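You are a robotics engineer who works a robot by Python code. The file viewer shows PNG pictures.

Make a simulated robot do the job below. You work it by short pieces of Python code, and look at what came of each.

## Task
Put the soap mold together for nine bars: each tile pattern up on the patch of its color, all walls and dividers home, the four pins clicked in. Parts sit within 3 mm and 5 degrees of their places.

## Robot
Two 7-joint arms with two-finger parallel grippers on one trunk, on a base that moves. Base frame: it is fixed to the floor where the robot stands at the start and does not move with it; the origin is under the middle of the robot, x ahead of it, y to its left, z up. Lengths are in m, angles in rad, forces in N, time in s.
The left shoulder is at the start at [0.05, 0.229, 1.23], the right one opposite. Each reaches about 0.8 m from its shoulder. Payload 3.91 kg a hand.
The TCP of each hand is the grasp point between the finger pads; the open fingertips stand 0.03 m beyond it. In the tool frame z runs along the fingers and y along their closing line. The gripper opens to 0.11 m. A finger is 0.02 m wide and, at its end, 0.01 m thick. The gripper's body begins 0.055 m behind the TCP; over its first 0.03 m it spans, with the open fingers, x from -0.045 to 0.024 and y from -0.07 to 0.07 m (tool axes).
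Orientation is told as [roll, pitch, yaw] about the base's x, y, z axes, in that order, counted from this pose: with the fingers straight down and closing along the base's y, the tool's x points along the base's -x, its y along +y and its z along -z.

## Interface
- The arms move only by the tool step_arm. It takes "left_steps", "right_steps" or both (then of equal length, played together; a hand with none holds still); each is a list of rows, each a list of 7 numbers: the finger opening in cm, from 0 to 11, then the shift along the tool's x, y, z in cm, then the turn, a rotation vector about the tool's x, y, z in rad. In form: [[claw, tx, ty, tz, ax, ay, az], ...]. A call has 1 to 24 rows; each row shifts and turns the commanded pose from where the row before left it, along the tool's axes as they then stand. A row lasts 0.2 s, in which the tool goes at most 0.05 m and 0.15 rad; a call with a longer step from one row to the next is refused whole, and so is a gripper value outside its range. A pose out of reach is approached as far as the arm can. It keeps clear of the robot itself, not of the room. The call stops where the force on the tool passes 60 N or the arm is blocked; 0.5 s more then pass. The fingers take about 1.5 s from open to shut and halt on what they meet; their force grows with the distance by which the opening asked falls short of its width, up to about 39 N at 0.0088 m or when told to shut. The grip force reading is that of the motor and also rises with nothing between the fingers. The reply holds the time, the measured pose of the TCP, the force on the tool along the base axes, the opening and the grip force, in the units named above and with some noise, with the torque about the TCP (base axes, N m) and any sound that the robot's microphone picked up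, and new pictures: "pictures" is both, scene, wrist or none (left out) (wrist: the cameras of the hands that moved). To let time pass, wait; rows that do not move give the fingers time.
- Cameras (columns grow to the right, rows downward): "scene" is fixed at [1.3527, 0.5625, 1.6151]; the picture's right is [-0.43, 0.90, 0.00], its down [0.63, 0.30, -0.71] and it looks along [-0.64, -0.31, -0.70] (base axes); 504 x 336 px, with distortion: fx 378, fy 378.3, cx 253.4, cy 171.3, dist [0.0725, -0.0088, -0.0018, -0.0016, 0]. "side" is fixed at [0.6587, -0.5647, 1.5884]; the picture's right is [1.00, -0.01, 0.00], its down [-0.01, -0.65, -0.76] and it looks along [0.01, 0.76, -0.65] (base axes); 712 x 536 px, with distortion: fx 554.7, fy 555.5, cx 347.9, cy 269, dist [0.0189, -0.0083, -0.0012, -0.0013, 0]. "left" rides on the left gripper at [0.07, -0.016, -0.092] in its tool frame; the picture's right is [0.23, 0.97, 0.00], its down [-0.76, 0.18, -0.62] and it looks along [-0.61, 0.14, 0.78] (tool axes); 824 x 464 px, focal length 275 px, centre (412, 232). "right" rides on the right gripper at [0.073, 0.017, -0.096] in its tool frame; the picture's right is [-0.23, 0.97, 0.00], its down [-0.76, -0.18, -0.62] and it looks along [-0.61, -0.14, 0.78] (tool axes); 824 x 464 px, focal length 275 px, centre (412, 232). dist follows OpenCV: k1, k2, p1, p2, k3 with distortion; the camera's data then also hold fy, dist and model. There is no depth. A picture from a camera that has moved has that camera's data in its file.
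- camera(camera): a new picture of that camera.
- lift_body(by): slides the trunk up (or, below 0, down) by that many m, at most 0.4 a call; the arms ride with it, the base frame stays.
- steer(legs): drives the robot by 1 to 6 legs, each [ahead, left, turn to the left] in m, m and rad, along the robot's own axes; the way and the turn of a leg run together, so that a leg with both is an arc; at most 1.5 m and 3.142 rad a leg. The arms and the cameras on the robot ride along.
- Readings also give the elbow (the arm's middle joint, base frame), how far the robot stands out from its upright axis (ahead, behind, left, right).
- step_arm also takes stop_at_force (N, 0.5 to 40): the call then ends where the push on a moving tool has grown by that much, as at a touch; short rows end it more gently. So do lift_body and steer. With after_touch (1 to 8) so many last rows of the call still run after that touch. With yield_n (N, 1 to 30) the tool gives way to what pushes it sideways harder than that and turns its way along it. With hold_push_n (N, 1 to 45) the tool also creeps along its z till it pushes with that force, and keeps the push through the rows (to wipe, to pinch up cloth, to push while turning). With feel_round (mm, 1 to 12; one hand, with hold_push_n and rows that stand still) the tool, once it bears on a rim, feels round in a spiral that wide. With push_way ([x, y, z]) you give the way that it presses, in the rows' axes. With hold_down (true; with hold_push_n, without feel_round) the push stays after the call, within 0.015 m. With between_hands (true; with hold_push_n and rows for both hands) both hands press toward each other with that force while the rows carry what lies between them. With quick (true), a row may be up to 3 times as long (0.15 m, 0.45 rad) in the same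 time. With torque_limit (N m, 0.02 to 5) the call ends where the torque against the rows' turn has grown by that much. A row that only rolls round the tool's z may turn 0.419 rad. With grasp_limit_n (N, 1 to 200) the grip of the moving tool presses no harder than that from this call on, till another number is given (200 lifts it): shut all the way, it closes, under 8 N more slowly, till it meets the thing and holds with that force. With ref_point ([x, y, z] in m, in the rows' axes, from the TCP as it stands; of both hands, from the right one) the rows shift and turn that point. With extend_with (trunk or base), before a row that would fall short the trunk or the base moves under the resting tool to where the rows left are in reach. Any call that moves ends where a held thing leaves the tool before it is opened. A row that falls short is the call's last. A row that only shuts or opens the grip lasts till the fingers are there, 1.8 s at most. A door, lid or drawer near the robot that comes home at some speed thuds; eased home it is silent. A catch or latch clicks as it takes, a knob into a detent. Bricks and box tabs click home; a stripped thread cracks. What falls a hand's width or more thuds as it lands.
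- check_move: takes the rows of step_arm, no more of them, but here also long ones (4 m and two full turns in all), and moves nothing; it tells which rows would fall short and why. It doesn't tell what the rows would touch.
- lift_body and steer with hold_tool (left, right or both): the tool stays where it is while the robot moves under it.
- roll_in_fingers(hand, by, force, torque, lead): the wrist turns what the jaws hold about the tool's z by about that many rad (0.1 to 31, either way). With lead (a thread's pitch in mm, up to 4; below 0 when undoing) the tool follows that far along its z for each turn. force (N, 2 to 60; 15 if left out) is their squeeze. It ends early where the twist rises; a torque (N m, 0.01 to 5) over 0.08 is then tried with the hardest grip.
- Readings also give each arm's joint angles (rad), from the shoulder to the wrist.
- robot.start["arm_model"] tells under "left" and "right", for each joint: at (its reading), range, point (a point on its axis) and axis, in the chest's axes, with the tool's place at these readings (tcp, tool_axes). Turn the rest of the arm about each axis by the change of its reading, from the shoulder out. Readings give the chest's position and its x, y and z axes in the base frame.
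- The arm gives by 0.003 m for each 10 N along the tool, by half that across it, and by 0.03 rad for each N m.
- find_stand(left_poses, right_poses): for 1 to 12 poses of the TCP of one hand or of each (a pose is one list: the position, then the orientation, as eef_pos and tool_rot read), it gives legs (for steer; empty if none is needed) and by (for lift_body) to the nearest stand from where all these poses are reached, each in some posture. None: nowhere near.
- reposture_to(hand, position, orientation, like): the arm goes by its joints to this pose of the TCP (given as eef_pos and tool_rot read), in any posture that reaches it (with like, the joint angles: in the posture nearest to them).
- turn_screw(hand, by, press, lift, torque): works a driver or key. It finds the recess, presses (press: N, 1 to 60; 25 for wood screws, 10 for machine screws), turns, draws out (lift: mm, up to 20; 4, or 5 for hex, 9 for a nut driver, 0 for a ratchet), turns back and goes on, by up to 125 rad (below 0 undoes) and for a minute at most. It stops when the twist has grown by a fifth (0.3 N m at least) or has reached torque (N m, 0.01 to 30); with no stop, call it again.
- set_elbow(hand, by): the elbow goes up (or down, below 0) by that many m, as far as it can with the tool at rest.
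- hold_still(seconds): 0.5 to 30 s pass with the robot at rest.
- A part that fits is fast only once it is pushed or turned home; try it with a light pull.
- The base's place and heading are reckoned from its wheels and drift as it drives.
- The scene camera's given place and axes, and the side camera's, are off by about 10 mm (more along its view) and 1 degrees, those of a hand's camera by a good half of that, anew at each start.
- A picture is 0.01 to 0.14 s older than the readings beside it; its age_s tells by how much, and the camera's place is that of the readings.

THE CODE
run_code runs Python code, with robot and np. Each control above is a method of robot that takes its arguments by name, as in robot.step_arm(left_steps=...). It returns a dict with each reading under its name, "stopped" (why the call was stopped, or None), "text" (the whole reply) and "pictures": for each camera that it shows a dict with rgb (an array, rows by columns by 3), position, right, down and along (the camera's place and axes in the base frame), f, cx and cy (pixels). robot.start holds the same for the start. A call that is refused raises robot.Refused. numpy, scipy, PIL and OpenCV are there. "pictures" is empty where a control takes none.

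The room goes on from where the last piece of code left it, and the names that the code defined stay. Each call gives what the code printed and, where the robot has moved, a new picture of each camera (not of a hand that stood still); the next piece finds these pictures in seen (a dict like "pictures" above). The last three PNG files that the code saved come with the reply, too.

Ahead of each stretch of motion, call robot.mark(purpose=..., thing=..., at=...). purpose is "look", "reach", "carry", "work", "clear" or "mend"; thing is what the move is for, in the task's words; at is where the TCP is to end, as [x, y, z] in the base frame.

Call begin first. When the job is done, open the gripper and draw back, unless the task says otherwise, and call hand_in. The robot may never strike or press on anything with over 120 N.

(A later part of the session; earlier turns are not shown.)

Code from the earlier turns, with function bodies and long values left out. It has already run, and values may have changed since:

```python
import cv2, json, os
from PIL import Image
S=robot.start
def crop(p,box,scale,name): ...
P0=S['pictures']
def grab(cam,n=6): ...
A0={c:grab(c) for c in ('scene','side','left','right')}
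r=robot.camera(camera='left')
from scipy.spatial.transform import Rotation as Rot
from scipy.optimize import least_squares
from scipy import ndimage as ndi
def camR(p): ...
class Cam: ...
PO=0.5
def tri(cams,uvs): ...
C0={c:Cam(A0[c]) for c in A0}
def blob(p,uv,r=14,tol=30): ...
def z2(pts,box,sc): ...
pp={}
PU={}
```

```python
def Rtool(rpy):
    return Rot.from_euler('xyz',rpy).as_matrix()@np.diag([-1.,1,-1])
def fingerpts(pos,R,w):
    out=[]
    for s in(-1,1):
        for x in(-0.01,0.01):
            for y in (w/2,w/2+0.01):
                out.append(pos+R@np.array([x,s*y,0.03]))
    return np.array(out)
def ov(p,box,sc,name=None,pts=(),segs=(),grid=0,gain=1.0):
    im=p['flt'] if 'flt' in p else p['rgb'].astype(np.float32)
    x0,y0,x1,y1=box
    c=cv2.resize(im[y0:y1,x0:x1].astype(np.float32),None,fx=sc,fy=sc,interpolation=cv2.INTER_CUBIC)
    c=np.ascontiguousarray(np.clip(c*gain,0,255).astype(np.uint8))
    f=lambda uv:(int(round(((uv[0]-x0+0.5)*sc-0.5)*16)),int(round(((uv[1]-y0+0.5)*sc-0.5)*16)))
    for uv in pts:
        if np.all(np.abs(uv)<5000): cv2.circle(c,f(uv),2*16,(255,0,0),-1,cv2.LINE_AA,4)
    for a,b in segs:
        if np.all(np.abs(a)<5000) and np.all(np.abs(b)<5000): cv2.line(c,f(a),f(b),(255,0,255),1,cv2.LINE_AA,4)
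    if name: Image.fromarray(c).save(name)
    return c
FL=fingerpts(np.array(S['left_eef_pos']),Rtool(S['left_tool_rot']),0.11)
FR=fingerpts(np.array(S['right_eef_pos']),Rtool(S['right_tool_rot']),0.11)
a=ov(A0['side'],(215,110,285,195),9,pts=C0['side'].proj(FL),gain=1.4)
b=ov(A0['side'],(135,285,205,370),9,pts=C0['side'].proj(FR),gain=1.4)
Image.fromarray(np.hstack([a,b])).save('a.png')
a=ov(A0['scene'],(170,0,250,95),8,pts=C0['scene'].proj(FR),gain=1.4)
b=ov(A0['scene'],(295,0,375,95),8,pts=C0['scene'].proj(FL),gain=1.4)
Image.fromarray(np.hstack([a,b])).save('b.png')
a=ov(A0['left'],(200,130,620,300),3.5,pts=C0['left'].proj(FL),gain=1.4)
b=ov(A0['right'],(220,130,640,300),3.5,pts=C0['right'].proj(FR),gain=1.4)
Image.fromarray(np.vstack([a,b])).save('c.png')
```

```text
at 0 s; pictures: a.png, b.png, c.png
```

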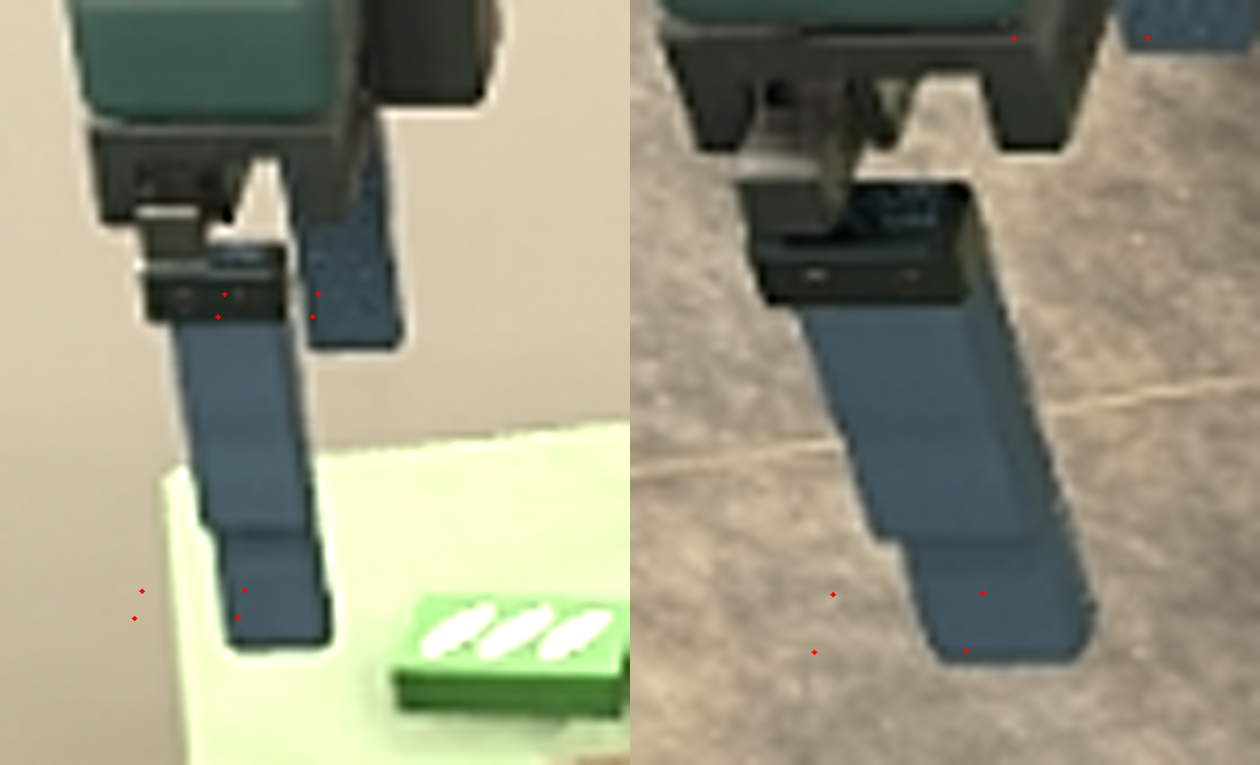

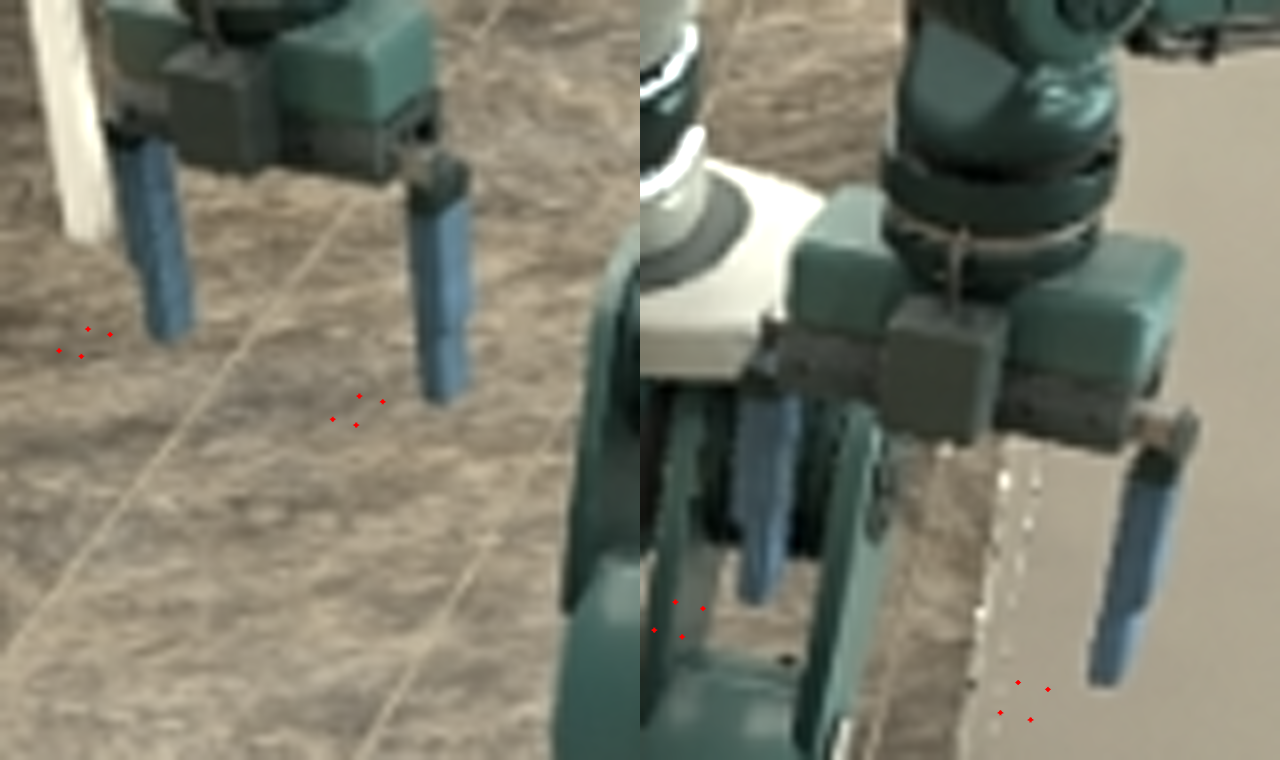

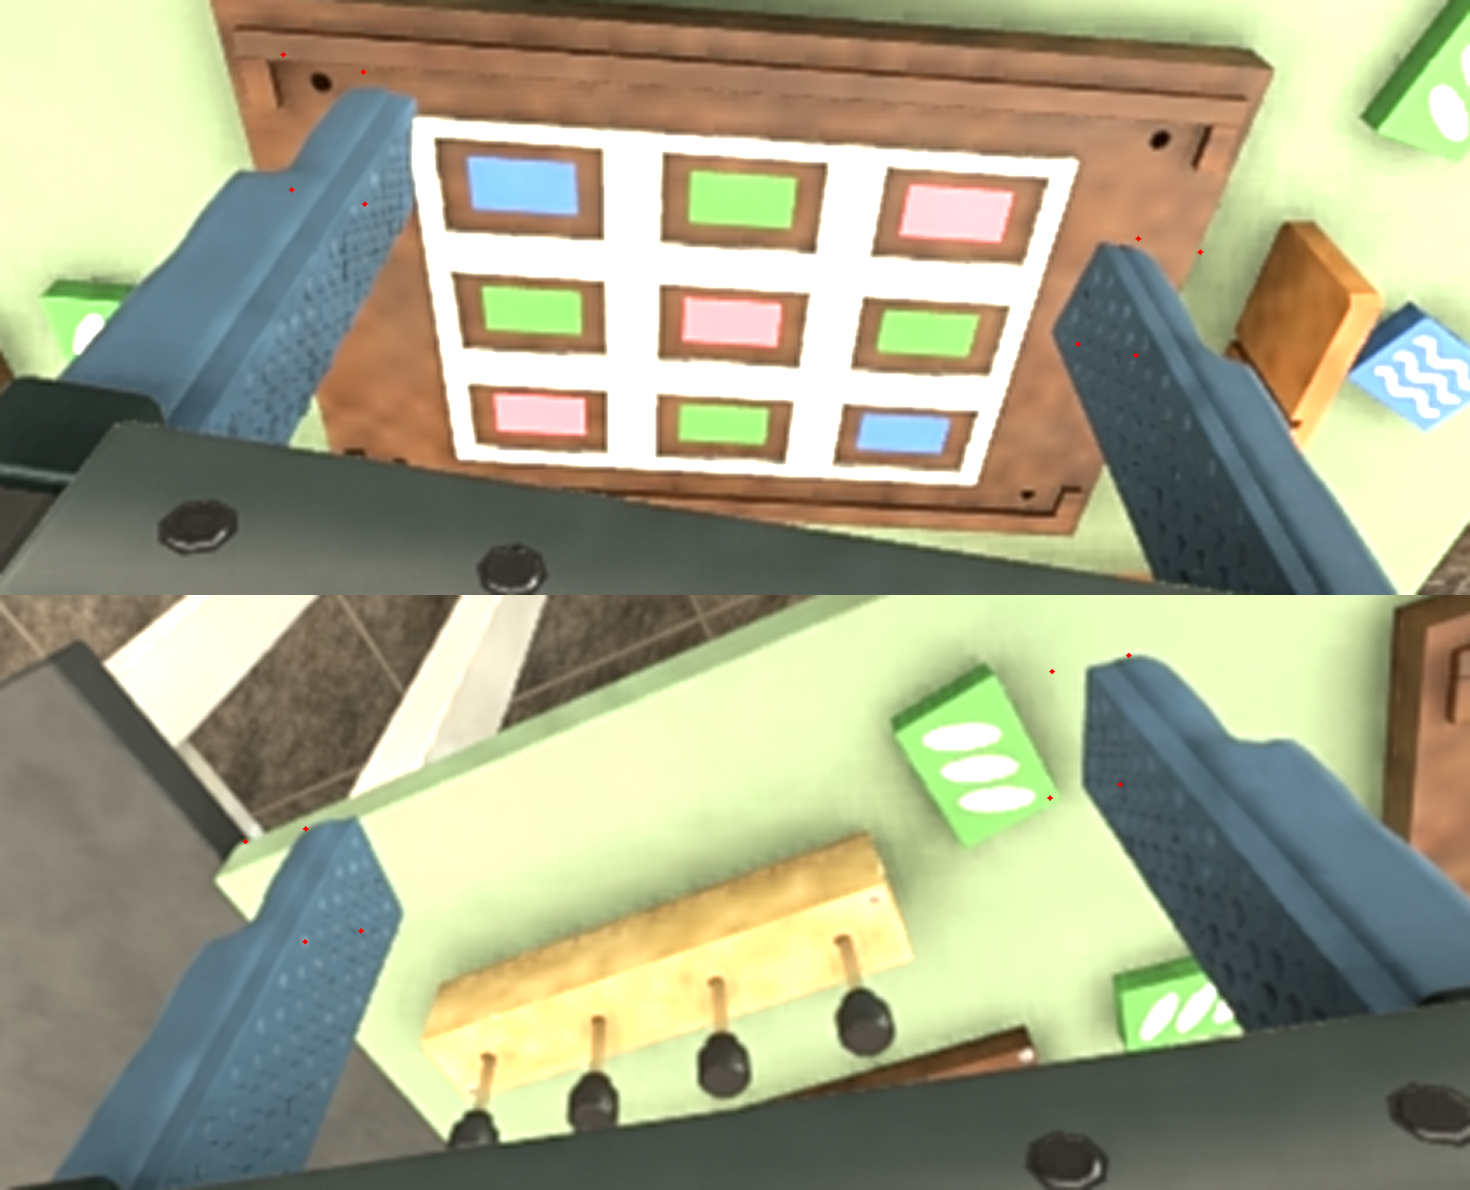

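```python
OB={}  # (cam,name)->uv
for (c,k),v in PU.items(): OB[c,'p%d'%k]=v[0]
def add(c,box,sc,d):
    for n,uv in d.items(): OB[c,n]=np.array(z2([uv],box,sc)[0])
add('scene',(60,80),3.6,dict(h00=(757,216),h01=(1134,284),h10=(688,375),h11=(1111,465),G1=(571,167),G2=(579,299),G3=(567,391),B1=(496,492),G4=(1284,291),B2=(1364,438),P1=(847,656),P2=(999,674),P3=(1228,723),A0=(189,482),A1=(638,570),Bw0=(860,489),Bw1=(1369,591),rs1=(489,282),rs0=(69,362),k4=(287,87),k3=(347,95),k2=(407,104),k1=(469,113)))
add('side',(230,130),5,dict(h00=(359,799),h01=(291,356),h10=(853,742),h11=(700,316),G4=(213,250),P3=(1007,205),P2=(1100,348),P1=(1193,460),G2=(756,985),G3=(998,895),B1=(1282,888),Bw0=(1004,415),Bw1=(816,76),A1=(1335,557)))
add('side',(260,220),4,dict(G1=(144,594),A0=(1277,555),rs1=(526,556),rs0=(1208,1104),ps1=(215,645),k1=(260,587),k2=(286,709),k3=(316,842),k4=(350,991)))
add('left',(240,70),3.5,dict(h00=(181,292),h01=(1020,349),h11=(888,705),G4=(1342,283),B2=(1288,587)))
add('left',(0,60),4,dict(G1=(532,232),ps1=(324,334),rs1=(737,661),k1=(128,464)))
add('right',(320,20),3,dict(h00=(1007,395),G1=(538,479),ps1=(449,591),rs1=(579,724),k1=(441,696),k2=(320,733),k3=(208,765),Bw0=(1311,820),P1=(1221,851)))
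def darkc(p,uv,r=3,sign=1):
    im=(p['flt'] if 'flt' in p else p['rgb'].astype(np.float32)).mean(2)
    uv=np.array(uv,float)
    for it in range(3):
        u,v=int(round(uv[0])),int(round(uv[1]))
        w=sign*im[v-r:v+r+1,u-r:u+r+1]
        bg=np.median(np.r_[w[0],w[-1],w[:,0],w[:,-1]]); d=bg-w; d=np.clip(d-0.3*d.max(),0,None)
        ys,xs=np.mgrid[-r:r+1,-r:r+1]; uv=np.array([u+(d*xs).sum()/d.sum(),v+(d*ys).sum()/d.sum()])
    return uv
for (c,n) in list(OB):
    if n[0]=='h' or n in('A0','A1','Bw0','Bw1'):
        OB[c,n]=darkc(A0[c],OB[c,n],r=2 if c in('scene',) else 3 if c=='side' else 4)
# gripper features
GO={}
def addg(c,box,sc,d):
    for n,uv in d.items(): GO[c,n]=np.array(z2([uv],box,sc)[0])
addg('left',(200,130),3.5,{('tip',-1,1):(415,99),('tip',1,1):(1100,243),('tip',1,-1):(1053,330)})
addg('right',(220,130),3.5,{('tip',-1,1):(357,222),('tip',-1,-1):(402,317),('tip',1,1):(1088,72),('tip',1,-1):(1083,190)})
SCR={'left':[(256,280),(346,293),(535,320),(602,329)],'right':[(234,329),(309,319),(525,291),(630,278)]}
crop(A0['left'],(230,255,630,345),3.8,'a.png');crop(A0['right'],(215,255,655,345),3.5,'b.png')
# fingertip lower-edge middles in fixed cameras
FO=[('side','left',-1,z2([(278,650)],(215,110),9)[0]),('side','left',1,z2([(356,350)],(215,110),9)[0]),
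    ('side','right',-1,z2([(1008-630,662)],(135,285),9)[0]),('side','right',1,z2([(1187-630,52)],(135,285),9)[0]),
    ('scene','right',-1,z2([(168,337)],(170,0),8)[0]),('scene','right',1,z2([(445,398)],(170,0),8)[0]),
    ('scene','left',-1,z2([(760-640,598)],(295,0),8)[0]),('scene','left',1,z2([(1108-640,680)],(295,0),8)[0])]
TP={h:(np.array(S[h+'_eef_pos']),Rtool(S[h+'_tool_rot'])) for h in('left','right')}
names=sorted({n for c,n in OB}); cn=['scene','side','left','right']
X0=np.array([tri([C0[c] for c in cn if (c,n) in OB],[OB[c,n] for c in cn if (c,n) in OB]) for n in names])
sig={c:np.array([.008,.008,.016,.012,.012,.012])*(1 if c in('scene','side') else 0.6) for c in cn}
def unpack(v):
    return {c:C0[c].moved(v[6*i:6*i+6]) for i,c in enumerate(cn)},v[24:27],v[27:33],v[33:].reshape(-1,3)
def res(v):
    C,g,sc,X=unpack(v); r=[]
    for i,c in enumerate(cn): r+=list(v[6*i:6*i+6]/sig[c])
    r+=list((g-[0.009,0.055,0.03])/[0.001,0.0007,0.001])
    for (c,n),uv in OB.items():
        r+=list((C[c].proj(X[names.index(n)])-uv)/(1.5 if n[0]=='k' else 0.6 if n[0] in 'GBPr' else 0.3))
    for (c,n),uv in GO.items():
        r+=list((C[c].proj(TP[c][0]+TP[c][1]@np.array([n[2]*g[0],n[1]*g[1],g[2]]))-uv)/2.0)
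    for c in SCR:
        for k,uv in enumerate(SCR[c]):
            P=np.array([sc[0],sc[4]+[-sc[2],-sc[3],sc[3],sc[2]][k],sc[1]])
            r+=list((C[c].proj(TP[c][0]+TP[c][1]@P)-uv)/4.0)
    r+=[sc[4]/0.001,sc[5]]
    for c,h,s_,uv in FO:
        y=s_*0.059 if c=='scene' else (-0.063 if s_<0 else 0.055)
        r+=list((C[c].proj(TP[h][0]+TP[h][1]@np.array([0,y,g[2]]))-uv)/0.8)
    for grp in (['p%d'%k for k in range(9)],['h00','h01','h10','h11'],['G1','G2','G3','G4','B1','B2','P1','P2','P3'],['A0','A1','Bw0','Bw1'],['k1','k2','k3','k4']):
        z=X[[names.index(n) for n in grp],2]; r+=list((z-z.mean())/0.0002)
    return np.array(r)
v0=np.r_[np.zeros(24),0.009,0.055,0.03,0.02,-0.05,0.04,0.02,0,0,X0.ravel()]
sol=least_squares(res,v0,x_scale=0.001,loss='soft_l1')
C1,g,sc,X=unpack(sol.x)
print(sol.cost,len(sol.fun)); print(sol.x[:24].reshape(4,6)); print(g,sc)
PT=dict(zip(names,X))
for n in names: print(n,PT[n],[ (c[:2],np.round(C1[c].proj(PT[n])-OB[c,n],1).tolist()) for c in cn if (c,n) in OB])
for (c,n),uv in GO.items(): print(c,n,C1[c].proj(TP[c][0]+TP[c][1]@np.array([n[2]*g[0],n[1]*g[1],g[2]]))-uv)
for c in SCR:
    print(c,[np.round(C1[c].proj(TP[c][0]+TP[c][1]@np.array([sc[0],sc[4]+[-sc[2],-sc[3],sc[3],sc[2]][k],sc[1]]))-uv,1) for k,uv in enumerate(SCR[c])])
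```

```text
45.3164048160445 297
[[-0.0036  0.0039 -0.011  -0.0048 -0.0266  0.0063]
 [-0.0041  0.0026 -0.002   0.0073 -0.0141  0.0045]
 [-0.0011  0.0021 -0.0192  0.0015 -0.0011 -0.0009]
 [-0.0039  0.0034 -0.0058  0.0042 -0.0127 -0.0089]]
[0.0094 0.0558 0.0302] [ 0.0232 -0.064   0.0458  0.0252  0.     -0.    ]
A0 [ 1.0075 -0.0029  0.919 ] [('sc', [0.2, 0.1]), ('si', [0.0, 0.1])]
A1 [0.943  0.2964 0.919 ] [('sc', [-0.1, 0.1]), ('si', [-0.1, -0.0])]
B1 [0.9017 0.1586 0.8743] [('sc', [-0.3, 0.1]), ('si', [-0.2, -0.1])]
B2 [0.5951 0.6859 0.8743] [('sc', [0.2, -0.3]), ('le', [-0.1, 0.1])]
Bw0 [0.8239 0.3961 0.9189] [('sc', [-0.0, -0.4]), ('si', [-0.1, 0.3]), ('ri', [0.3, 1.8])]
Bw1 [0.7663 0.6969 0.9189] [('sc', [-0.1, 0.0]), ('si', [-0.0, -0.3])]
G1 [0.5632 0.021  0.8743] [('sc', [-0.5, -0.0]), ('si', [0.1, 0.2]), ('le', [0.1, -0.2]), ('ri', [0.2, 0.1])]
G2 [0.7074 0.1131 0.8743] [('sc', [-0.2, 0.0]), ('si', [-0.1, -0.2])]
G3 [0.7979 0.156  0.8743] [('sc', [0.1, 0.2]), ('si', [-0.1, 0.1])]
G4 [0.4659 0.6106 0.8743] [('sc', [-0.0, 0.1]), ('si', [-0.2, 0.3]), ('le', [0.1, 0.1])]
P1 [0.9164 0.4273 0.8743] [('sc', [-0.0, -0.2]), ('si', [0.6, -0.4]), ('ri', [-0.1, -1.0])]
P2 [0.8874 0.5156 0.8743] [('sc', [0.0, -0.2]), ('si', [0.1, -0.1])]
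P3 [0.8598 0.6453 0.8743] [('sc', [0.0, -0.2]), ('si', [0.2, -0.1])]
h00 [0.5618 0.2034 0.8821] [('sc', [0.1, -0.1]), ('si', [-0.1, 0.0]), ('le', [-0.4, 0.0]), ('ri', [0.4, 0.2])]
h01 [0.5132 0.5053 0.8823] [('sc', [-0.1, 1.5]), ('si', [-0.0, 0.0]), ('le', [0.0, -0.1])]
h10 [0.7505 0.2332 0.8822] [('sc', [-0.1, -0.2]), ('si', [0.0, -0.1])]
h11 [0.7036 0.5362 0.8824] [('sc', [0.1, 0.1]), ('si', [0.7, 3.1]), ('le', [0.1, -2.1])]
k1 [ 0.6148 -0.0382  0.9485] [('sc', [-0.1, -0.2]), ('si', [-0.2, 0.5]), ('le', [0.8, -0.8]), ('ri', [-0.3, 0.7])]
k2 [ 0.6254 -0.0918  0.9485] [('sc', [0.2, -0.2]), ('si', [-0.2, -0.1]), ('ri', [-0.0, 0.5])]
k3 [ 0.636  -0.1456  0.9485] [('sc', [0.2, -0.3]), ('si', [-0.5, 0.1]), ('ri', [0.2, 1.1])]
k4 [ 0.648  -0.1991  0.9485] [('sc', [0.2, -0.4]), ('si', [0.1, 0.0])]
p0 [0.5868 0.2776 0.8816] [('sc', [-0.1, 0.2]), ('si', [-0.1, -0.0]), ('le', [0.1, 0.0]), ('ri', [-0.1, -0.0])]
p1 [0.5737 0.3605 0.8815] [('sc', [-0.1, -0.0]), ('si', [-0.0, -0.0]), ('le', [0.0, 0.0])]
p2 [0.5603 0.4434 0.8815] [('sc', [0.1, 0.0]), ('si', [0.0, -0.0]), ('le', [-0.1, -0.0])]
p3 [0.645  0.2869 0.8816] [('sc', [-0.2, 0.1]), ('si', [-0.1, -0.0]), ('le', [0.1, 0.0]), ('ri', [-0.0, -0.0])]
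p4 [0.6319 0.3698 0.8815] [('sc', [-0.0, 0.0]), ('si', [0.0, -0.1]), ('le', [-0.1, 0.1]), ('ri', [0.0, -0.1])]
p5 [0.6186 0.4527 0.8815] [('sc', [-0.0, -0.1]), ('si', [-0.0, 0.1]), ('le', [0.0, 0.0])]
p6 [0.7035 0.2962 0.8815] [('sc', [0.1, 0.0]), ('si', [-0.1, -0.1]), ('le', [-0.1, 0.1]), ('ri', [-0.1, -0.0])]
p7 [0.6901 0.379  0.8815] [('sc', [-0.0, -0.1]), ('si', [-0.0, -0.1]), ('le', [0.1, 0.0]), ('ri', [-0.1, -0.0])]
p8 [0.6769 0.4621 0.8815] [('sc', [0.0, -0.1]), ('si', [-0.2, -0.0]), ('le', [-0.0, 0.2])]
ps1 [ 0.5958 -0.0255  0.9003] [('si', [0.1, -0.1]), ('le', [-0.0, 0.0]), ('ri', [-0.0, -0.2])]
rs0 [ 0.9324 -0.2005  0.8751] [('sc', [0.1, -0.0]), ('si', [0.0, 0.0])]
rs1 [0.7209 0.0378 0.8755] [('sc', [-0.1, -0.3]), ('si', [-0.0, 0.2]), ('le', [0.1, -0.2]), ('ri', [0.1, 0.3])]
left ('tip', -1, 1) [ 0.6097 -0.0801]
left ('tip', 1, 1) [0.1068 0.4925]
left ('tip', 1, -1) [-0.1006  0.6235]
right ('tip', -1, 1) [-0.1979 -0.0123]
right ('tip', -1, -1) [ 0.1902 -0.5382]
right ('tip', 1, 1) [-1.0924  0.2687]
right ('tip', 1, -1) [-0.8043 -0.5403]
left [array([ 0.6, -1.2]), array([-0.1, -1. ]), array([-0.4,  0. ]), array([-0.2,  1. ])]
right [array([0. , 0.5]), array([-0.2,  0.7]), array([-0.1,  0.5]), array([ 0.3, -0.3])]
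at 0 s; pictures: a.png, b.png
```

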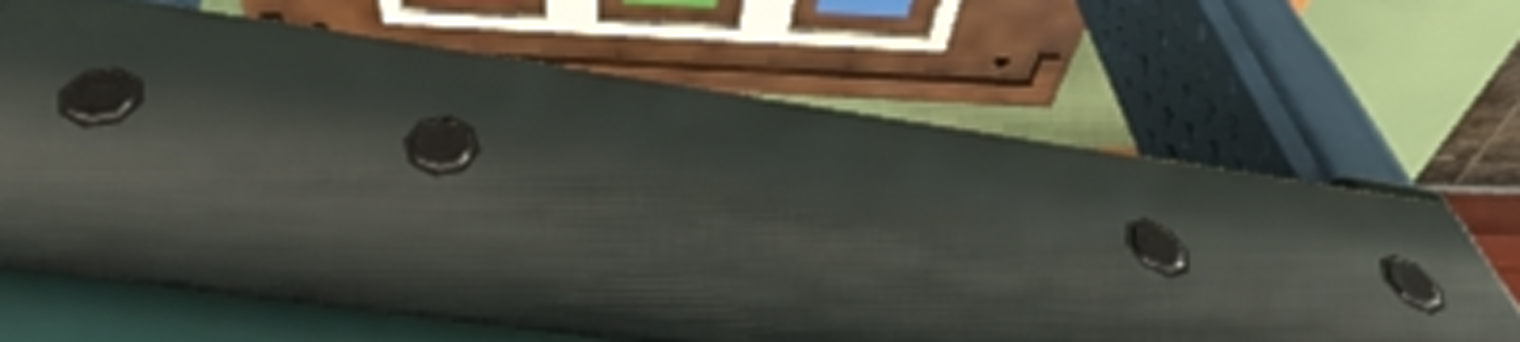

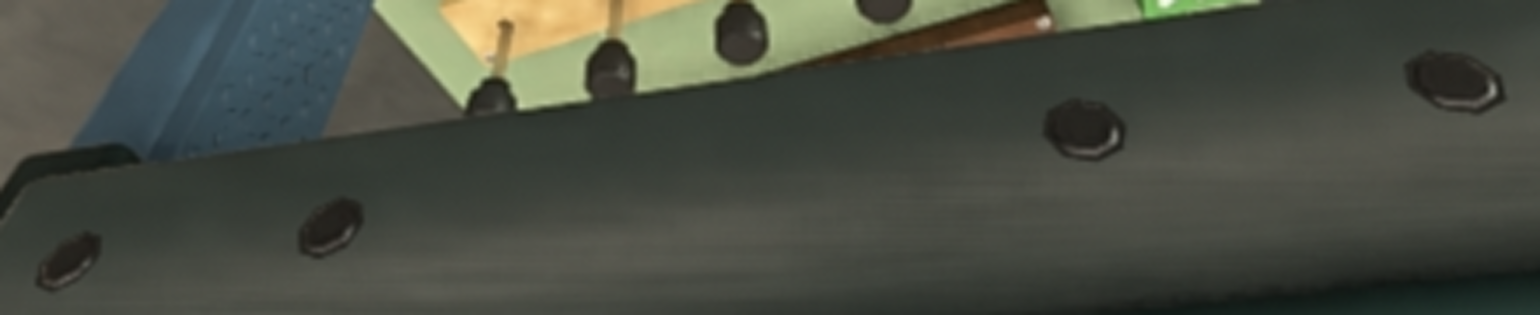

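```python
def Rz(a): return Rot.from_euler('z',a).as_matrix()
def img(p): return p['flt'] if 'flt' in p else p['rgb'].astype(np.float32)
def rect(cam,O,U,V,ur,vr,ppm=4,gain=1.0,tick=10,lab=20,lines=(),gamma=1.0):
    # picture of the plane O+u*U+v*V ; u to the right, v up ; ranges in mm
    us=np.arange(ur[0],ur[1],1/ppm); vs=np.arange(vr[1],vr[0],-1/ppm)
    uu,vv=np.meshgrid(us,vs); P=np.array(O)+uu[...,None]*np.array(U)/1e3+vv[...,None]*np.array(V)/1e3
    uv=cam.proj(P).astype(np.float32)
    c=cv2.remap(img(cam.p).astype(np.float32),uv[...,0],uv[...,1],cv2.INTER_CUBIC)
    c=np.ascontiguousarray((255*np.clip(c*gain/255,0,1)**gamma).astype(np.uint8))
    H,W=c.shape[:2]
    f=lambda u,v:(int(round((u-ur[0])*ppm*16)),int(round((vr[1]-v)*ppm*16)))
    for (a,b) in lines: cv2.line(c,f(*a),f(*b),(255,0,255),1,cv2.LINE_AA,4)
    for u in range(int(np.ceil(ur[0]/tick))*tick,int(ur[1])+1,tick):
        x=int(round((u-ur[0])*ppm)); cv2.line(c,(x,0),(x,7),(255,255,0),1); cv2.line(c,(x,H-8),(x,H),(255,255,0),1)
        if u%lab==0: cv2.putText(c,str(u),(x-12,20),cv2.FONT_HERSHEY_SIMPLEX,0.4,(255,255,0),1,cv2.LINE_AA)
    for v in range(int(np.ceil(vr[0]/tick))*tick,int(vr[1])+1,tick):
        y=int(round((vr[1]-v)*ppm)); cv2.line(c,(0,y),(7,y),(255,255,0),1); cv2.line(c,(W-8,y),(W,y),(255,255,0),1)
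        if v%lab==0: cv2.putText(c,str(v),(9,y+4),cv2.FONT_HERSHEY_SIMPLEX,0.4,(255,255,0),1,cv2.LINE_AA)
    return c
def save(n,*ims,h=False):
    if h:
        H=max(i.shape[0] for i in ims); c=np.hstack([np.pad(i,((0,H-i.shape[0]),(0,4),(0,0))) for i in ims])
    else:
        W=max(i.shape[1] for i in ims); c=np.vstack([np.pad(i,((0,4),(0,W-i.shape[1]),(0,0))) for i in ims])
    Image.fromarray(c).save(n)
def top(cam,c,yaw,z,ur,vr,**k):
    # right = local +y , up = local -x  (as the hand cameras see it)
    R=Rz(yaw); return rect(cam,[c[0],c[1],z],R[:,1],-R[:,0],ur,vr,**k)
BC=PT['p4'].copy(); BY=np.radians(9.08)
save('a.png',top(C1['left'],BC,BY,0.8815,(-195,195),(-135,135),ppm=4))
save('b.png',top(C1['side'],BC,BY,0.8815,(-195,195),(-135,135),ppm=4))
save('c.png',top(C1['right'],BC,BY,0.8815,(-195,45),(-135,135),ppm=4))
```

```text
at 0 s; pictures: a.png, b.png, c.png
```

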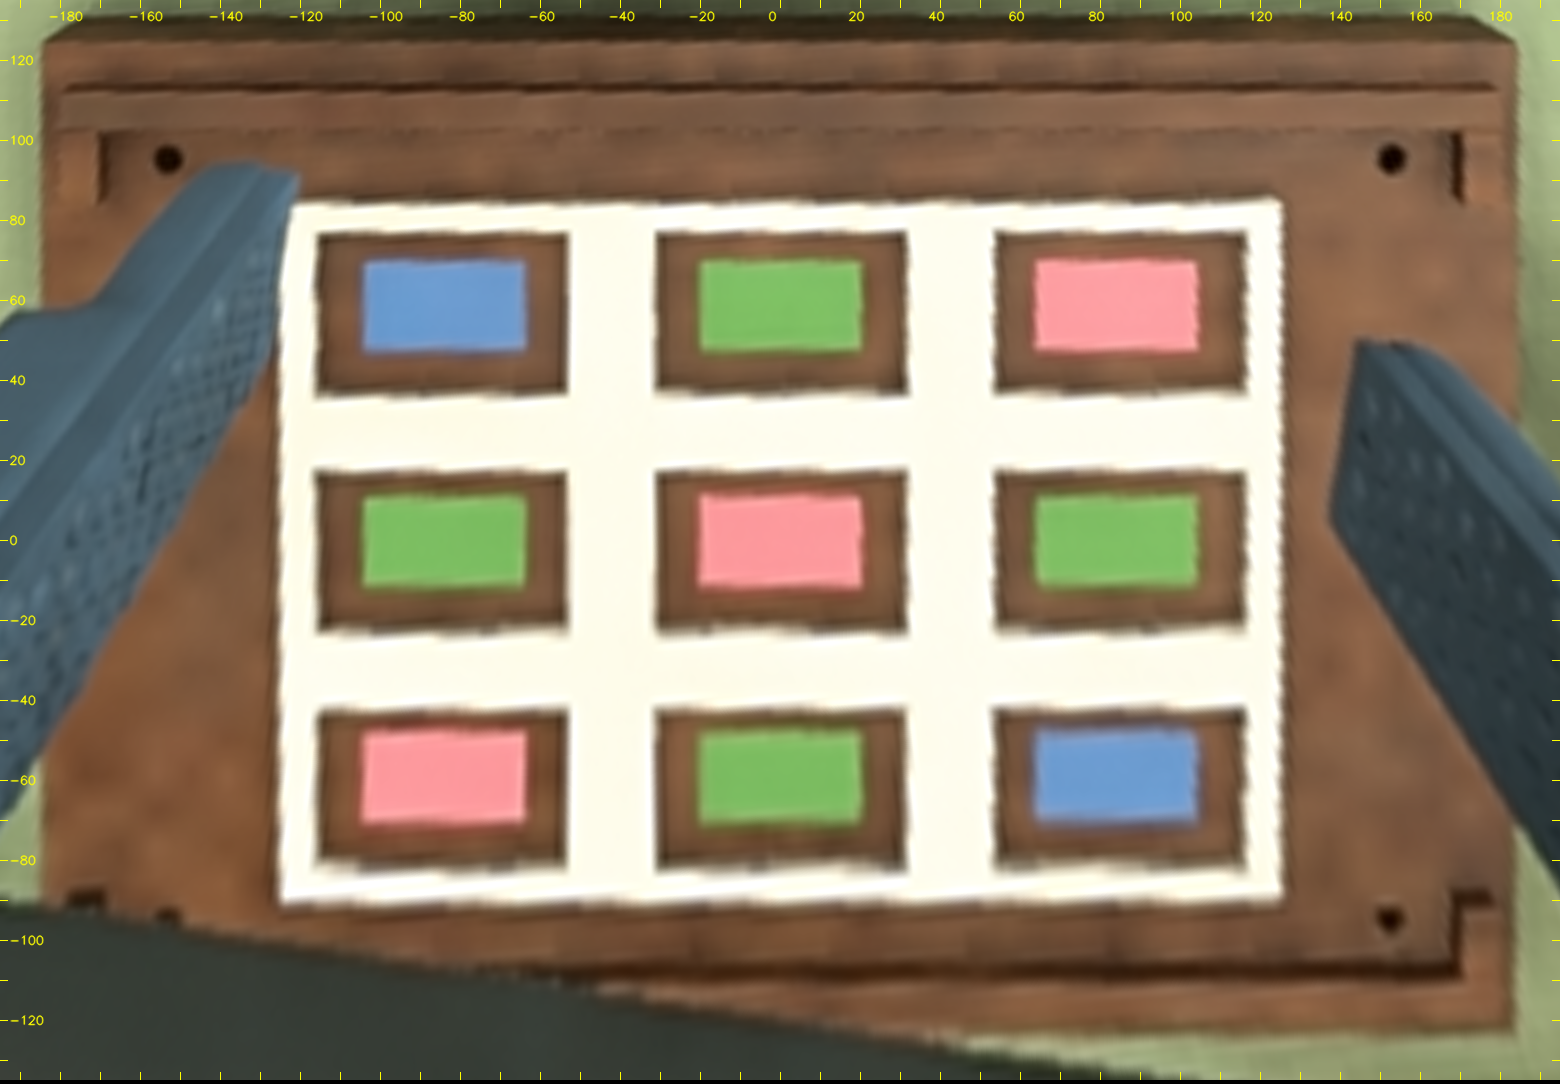

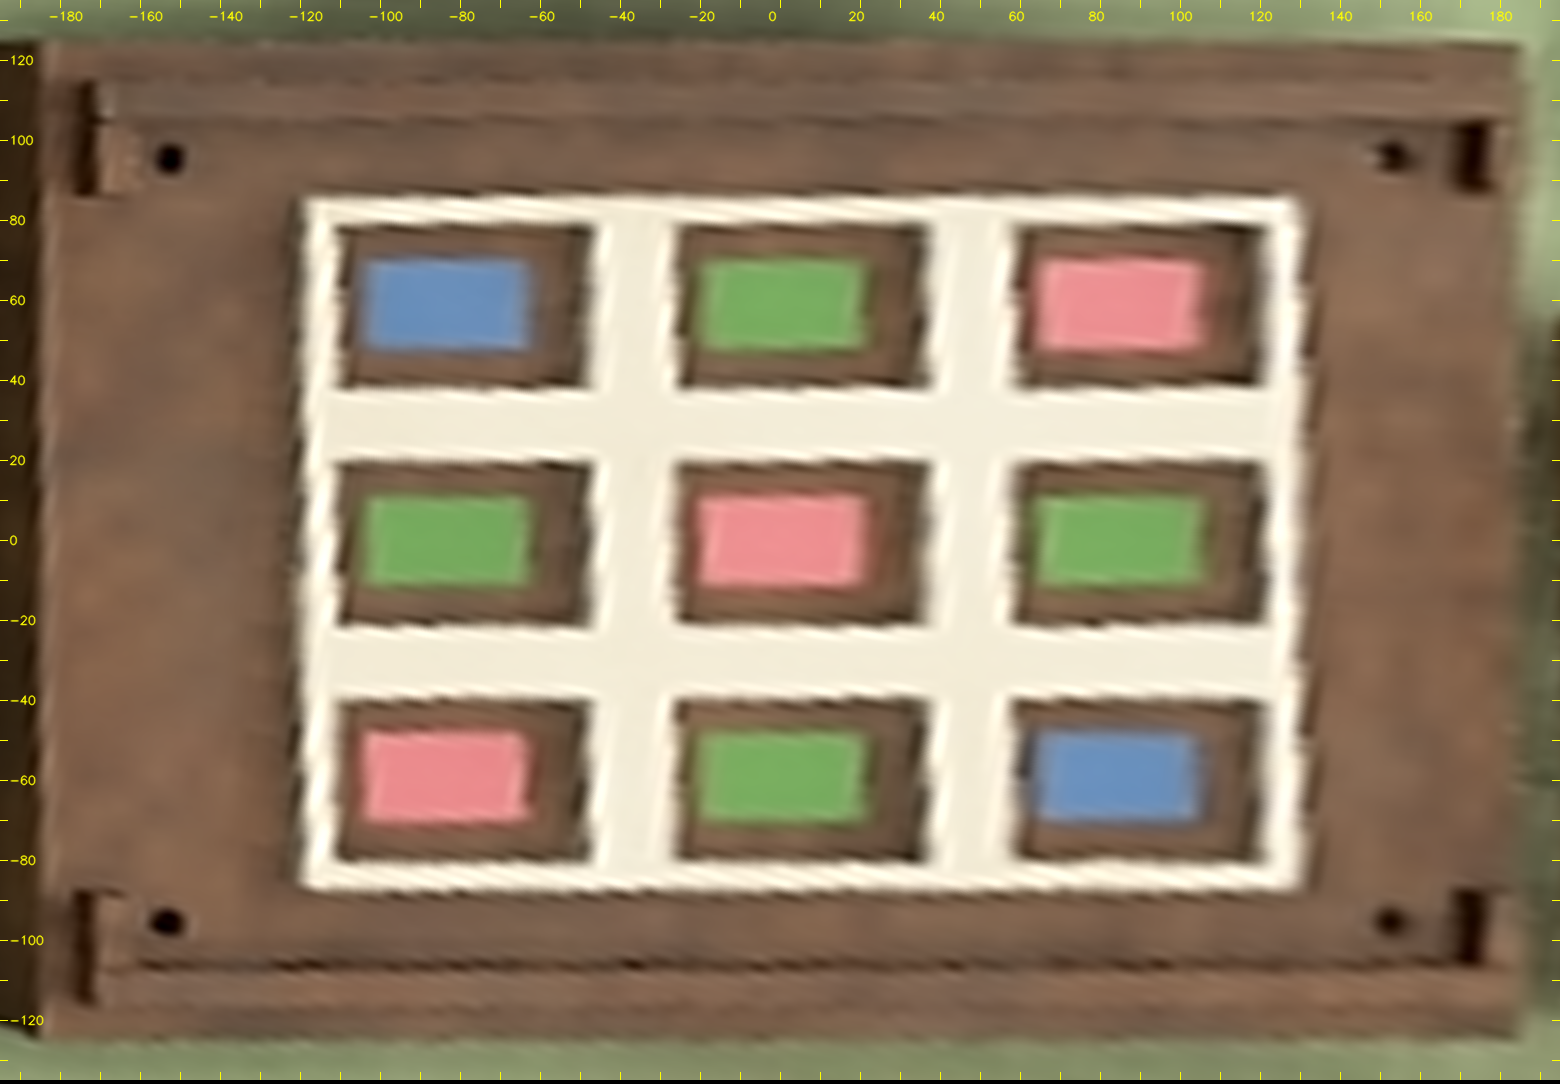

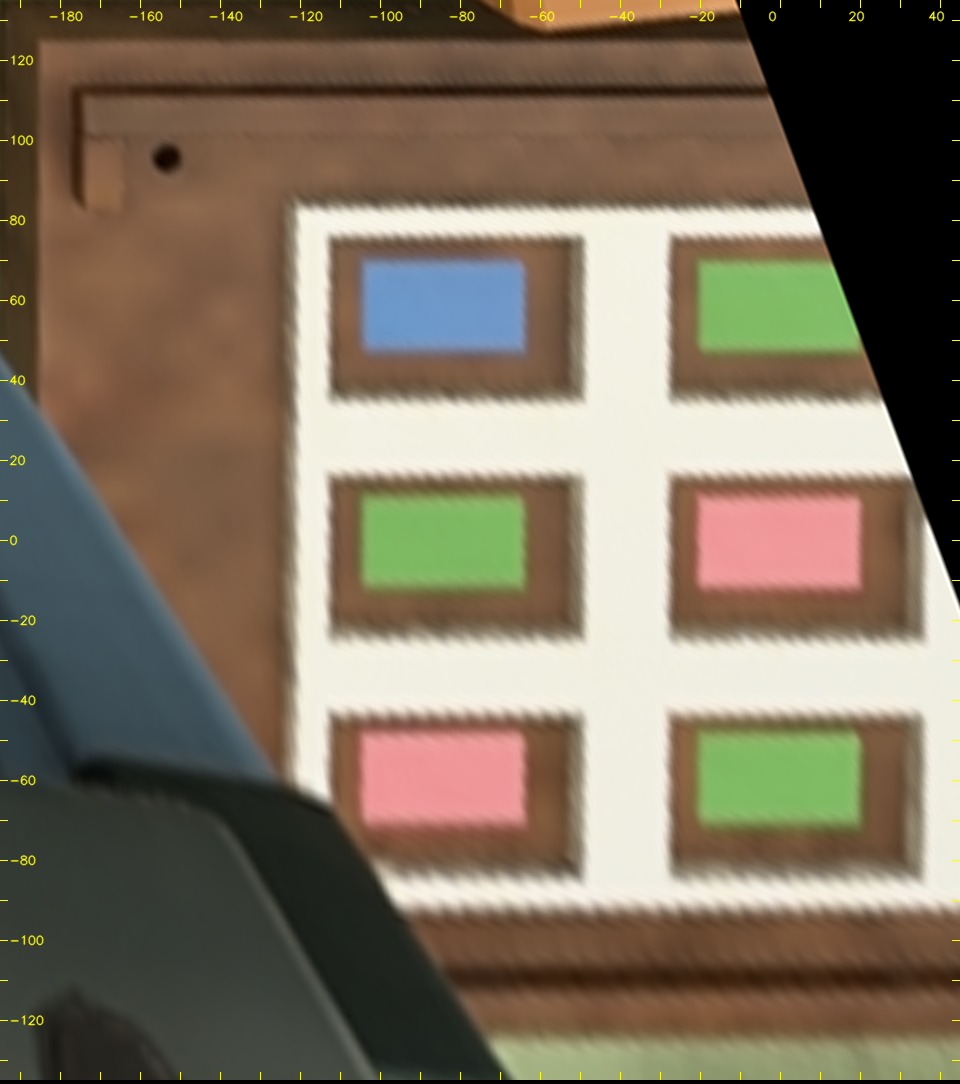

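```python
ims=[]
row=[]
for n,cs in [('G1',['left','right','side']),('G4',['left','side']),('B2',['left']),('G2',['side']),('G3',['side']),('B1',['side']),('P1',['side']),('P2',['side']),('P3',['side'])]:
    for c in cs:
        i=top(C1[c],PT[n],0,0.8743,(-46,46),(-46,46),ppm=4); cv2.putText(i,n+c,(40,50),0,0.6,(0,0,0),2); row.append(i)
save('a.png',np.hstack(row[:4]),np.hstack(row[4:8]),np.hstack(row[8:12]))
def wallframe(a,b):
    d=b-a; return (a+b)/2, np.arctan2(-d[0],d[1])
WA,WAy=wallframe(PT['A0'],PT['A1']); WB,WBy=wallframe(PT['Bw0'],PT['Bw1'])
print(WA,np.degrees(WAy),WB,np.degrees(WBy))
o=[]
for W,y in((WA,WAy),(WB,WBy)):
    for c in('side','scene'):
        o.append(top(C1[c],W,y,0.919,(-185,185),(-20,20),ppm=4))
    R=Rz(y); o.append(rect(C1['scene'],np.r_[W[:2],0.86]+R[:,0]*0.008,R[:,1],[0,0,1],(-185,185),(-10,70),ppm=4))
save('b.png',*o)
```

```text
[0.9753 0.1468 0.919 ] 12.167173349790215 [0.7951 0.5465 0.9189] 10.840364968063483
at 0 s; pictures: a.png, b.png
```

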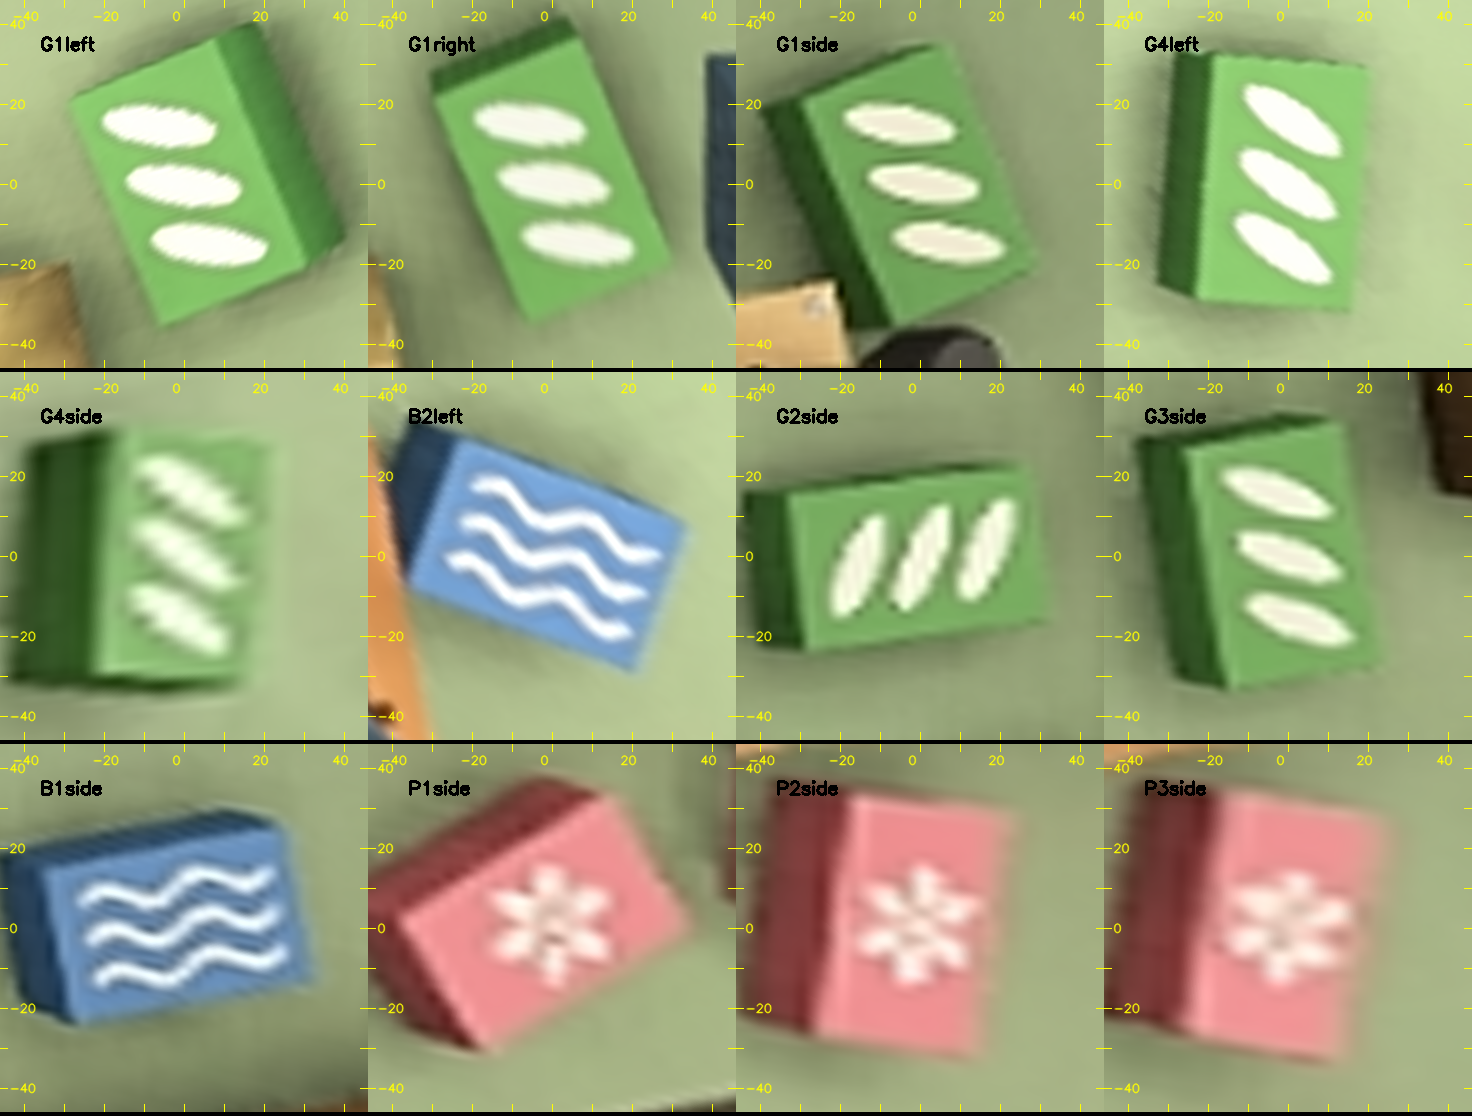

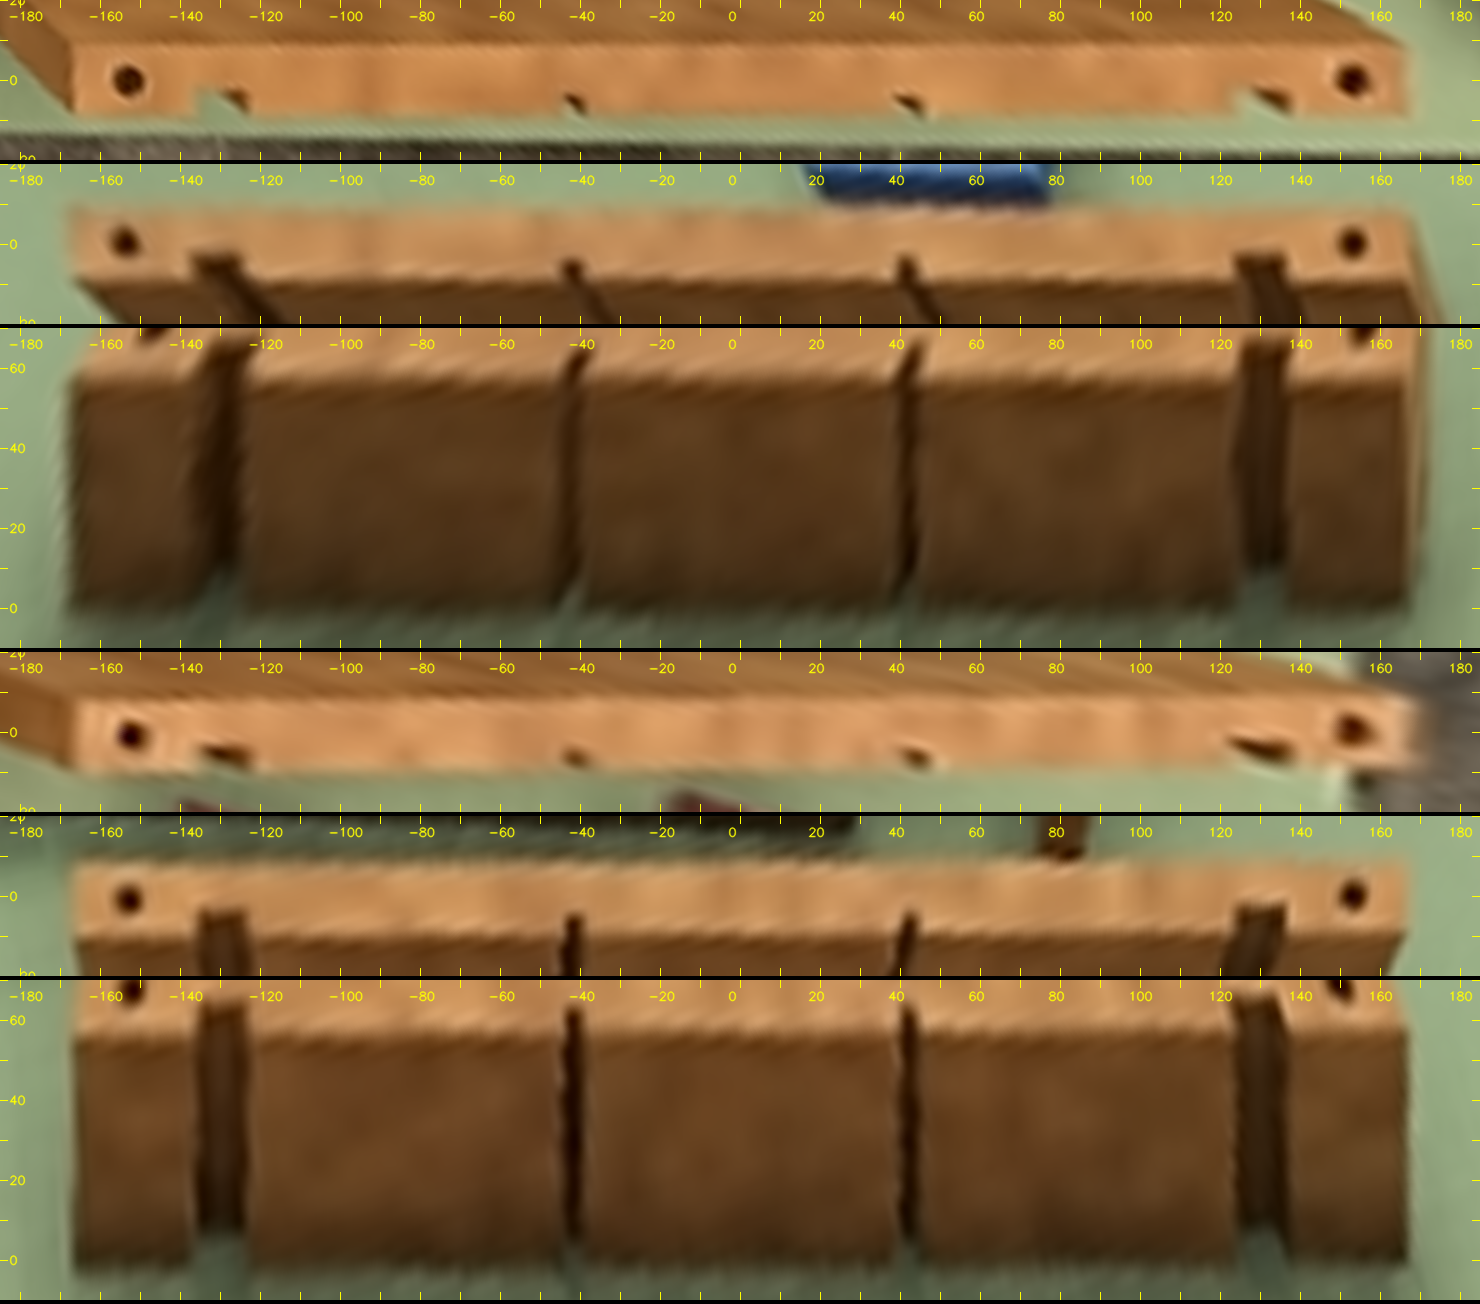

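```python
ZT=0.8615
RB=Rz(BY)
def loc(P): 
    P=np.asarray(P); return (P-np.r_[BC[:2],0])@RB
for c,uv in [('side',(233,163)),('side',(437,141)),('side',(683,495)),('side',(265,535)),('scene',(465,151)),('scene',(33,232)),('left',(772,72)),('left',(5,38)),('right',(282,211))]:
    P=C1[c].onz(np.array(uv,float),ZT); print(c,uv,P,loc(P))
for c,uv in [('left',(248,36)),('left',(507,47)),('right',(346,80)),('right',(382,93))]:
    P=C1[c].onz(np.array(uv,float),0); print('foot',c,uv,P,loc(P))
for n in PT: 
    if n[0] in 'GBPAk': print(n,loc(PT[n]))
save('a.png',rect(C1['side'],[0,-0.09,0],[1,0,0],[0,0,1],(-200,600),(100,1300),ppm=0.9,tick=50,lab=100,gain=1.5),rect(C1['scene'],[0,0.09,0],[1,0,0],[0,0,1],(-200,600),(100,1300),ppm=0.9,tick=50,lab=100,gain=1.5),h=True)
save('b.png',ov(A0['side'],(0,280,280,536),3.2,gain=1.5),ov(A0['scene'],(200,0,380,160),4,gain=1.5),h=True)
save('c.png',ov(A0['scene'],(0,190,260,336),5,gain=1.3))
```

```text
side (233, 163) [0.3523 0.7176 0.8615] [-0.2212  0.3875  0.8615]
side (437, 141) [0.8981 0.824  0.8615] [0.3346 0.4065 0.8615]
side (683, 495) [ 1.1007 -0.1939  0.8615] [ 0.374  -0.6306  0.8615]
side (265, 535) [ 0.5406 -0.242   0.8615] [-0.1868 -0.5898  0.8615]
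scene (465, 151) [0.3526 0.7274 0.8615] [-0.2194  0.3971  0.8615]
scene (33, 232) [ 1.1035 -0.1837  0.8615] [ 0.3783 -0.621   0.8615]
left (772, 72) [0.3527 0.7197 0.8615] [-0.2205  0.3896  0.8615]
left (5, 38) [ 0.5113 -0.0894  0.8615] [-0.1916 -0.4344  0.8615]
right (282, 211) [ 0.5533 -0.2985  0.8615] [-0.1831 -0.6476  0.8615]
foot left (248, 36) [ 0.5924 -0.2397  0.    ] [-0.1352 -0.5956  0.    ]
foot left (507, 47) [0.4096 0.681  0.    ] [-0.1704  0.3424  0.    ]
foot right (346, 80) [ 0.5063 -0.3616  0.    ] [-0.2394 -0.7025  0.    ]
foot right (382, 93) [ 0.5821 -0.2378  0.    ] [-0.145  -0.5922  0.    ]
A0 [ 0.3121 -0.4273  0.919 ]
A1 [ 0.2956 -0.1216  0.919 ]
B1 [ 0.2331 -0.2512  0.8743]
B2 [0.0135 0.3179 0.8743]
Bw0 [ 0.1937 -0.0044  0.9189]
Bw1 [0.1843 0.3017 0.9189]
G1 [-0.1229 -0.3336  0.8743]
G2 [ 0.034  -0.2654  0.8743]
G3 [ 0.1302 -0.2373  0.8743]
G4 [-0.1259  0.264   0.8743]
P1 [0.29   0.0118 0.8743]
P2 [0.2753 0.1037 0.8743]
P3 [0.2685 0.236  0.8743]
k1 [-0.0812 -0.4003  0.9485]
k2 [-0.0792 -0.4548  0.9485]
k3 [-0.0773 -0.5096  0.9485]
k4 [-0.0739 -0.5644  0.9485]
at 0 s; pictures: a.png, b.png, c.png
```

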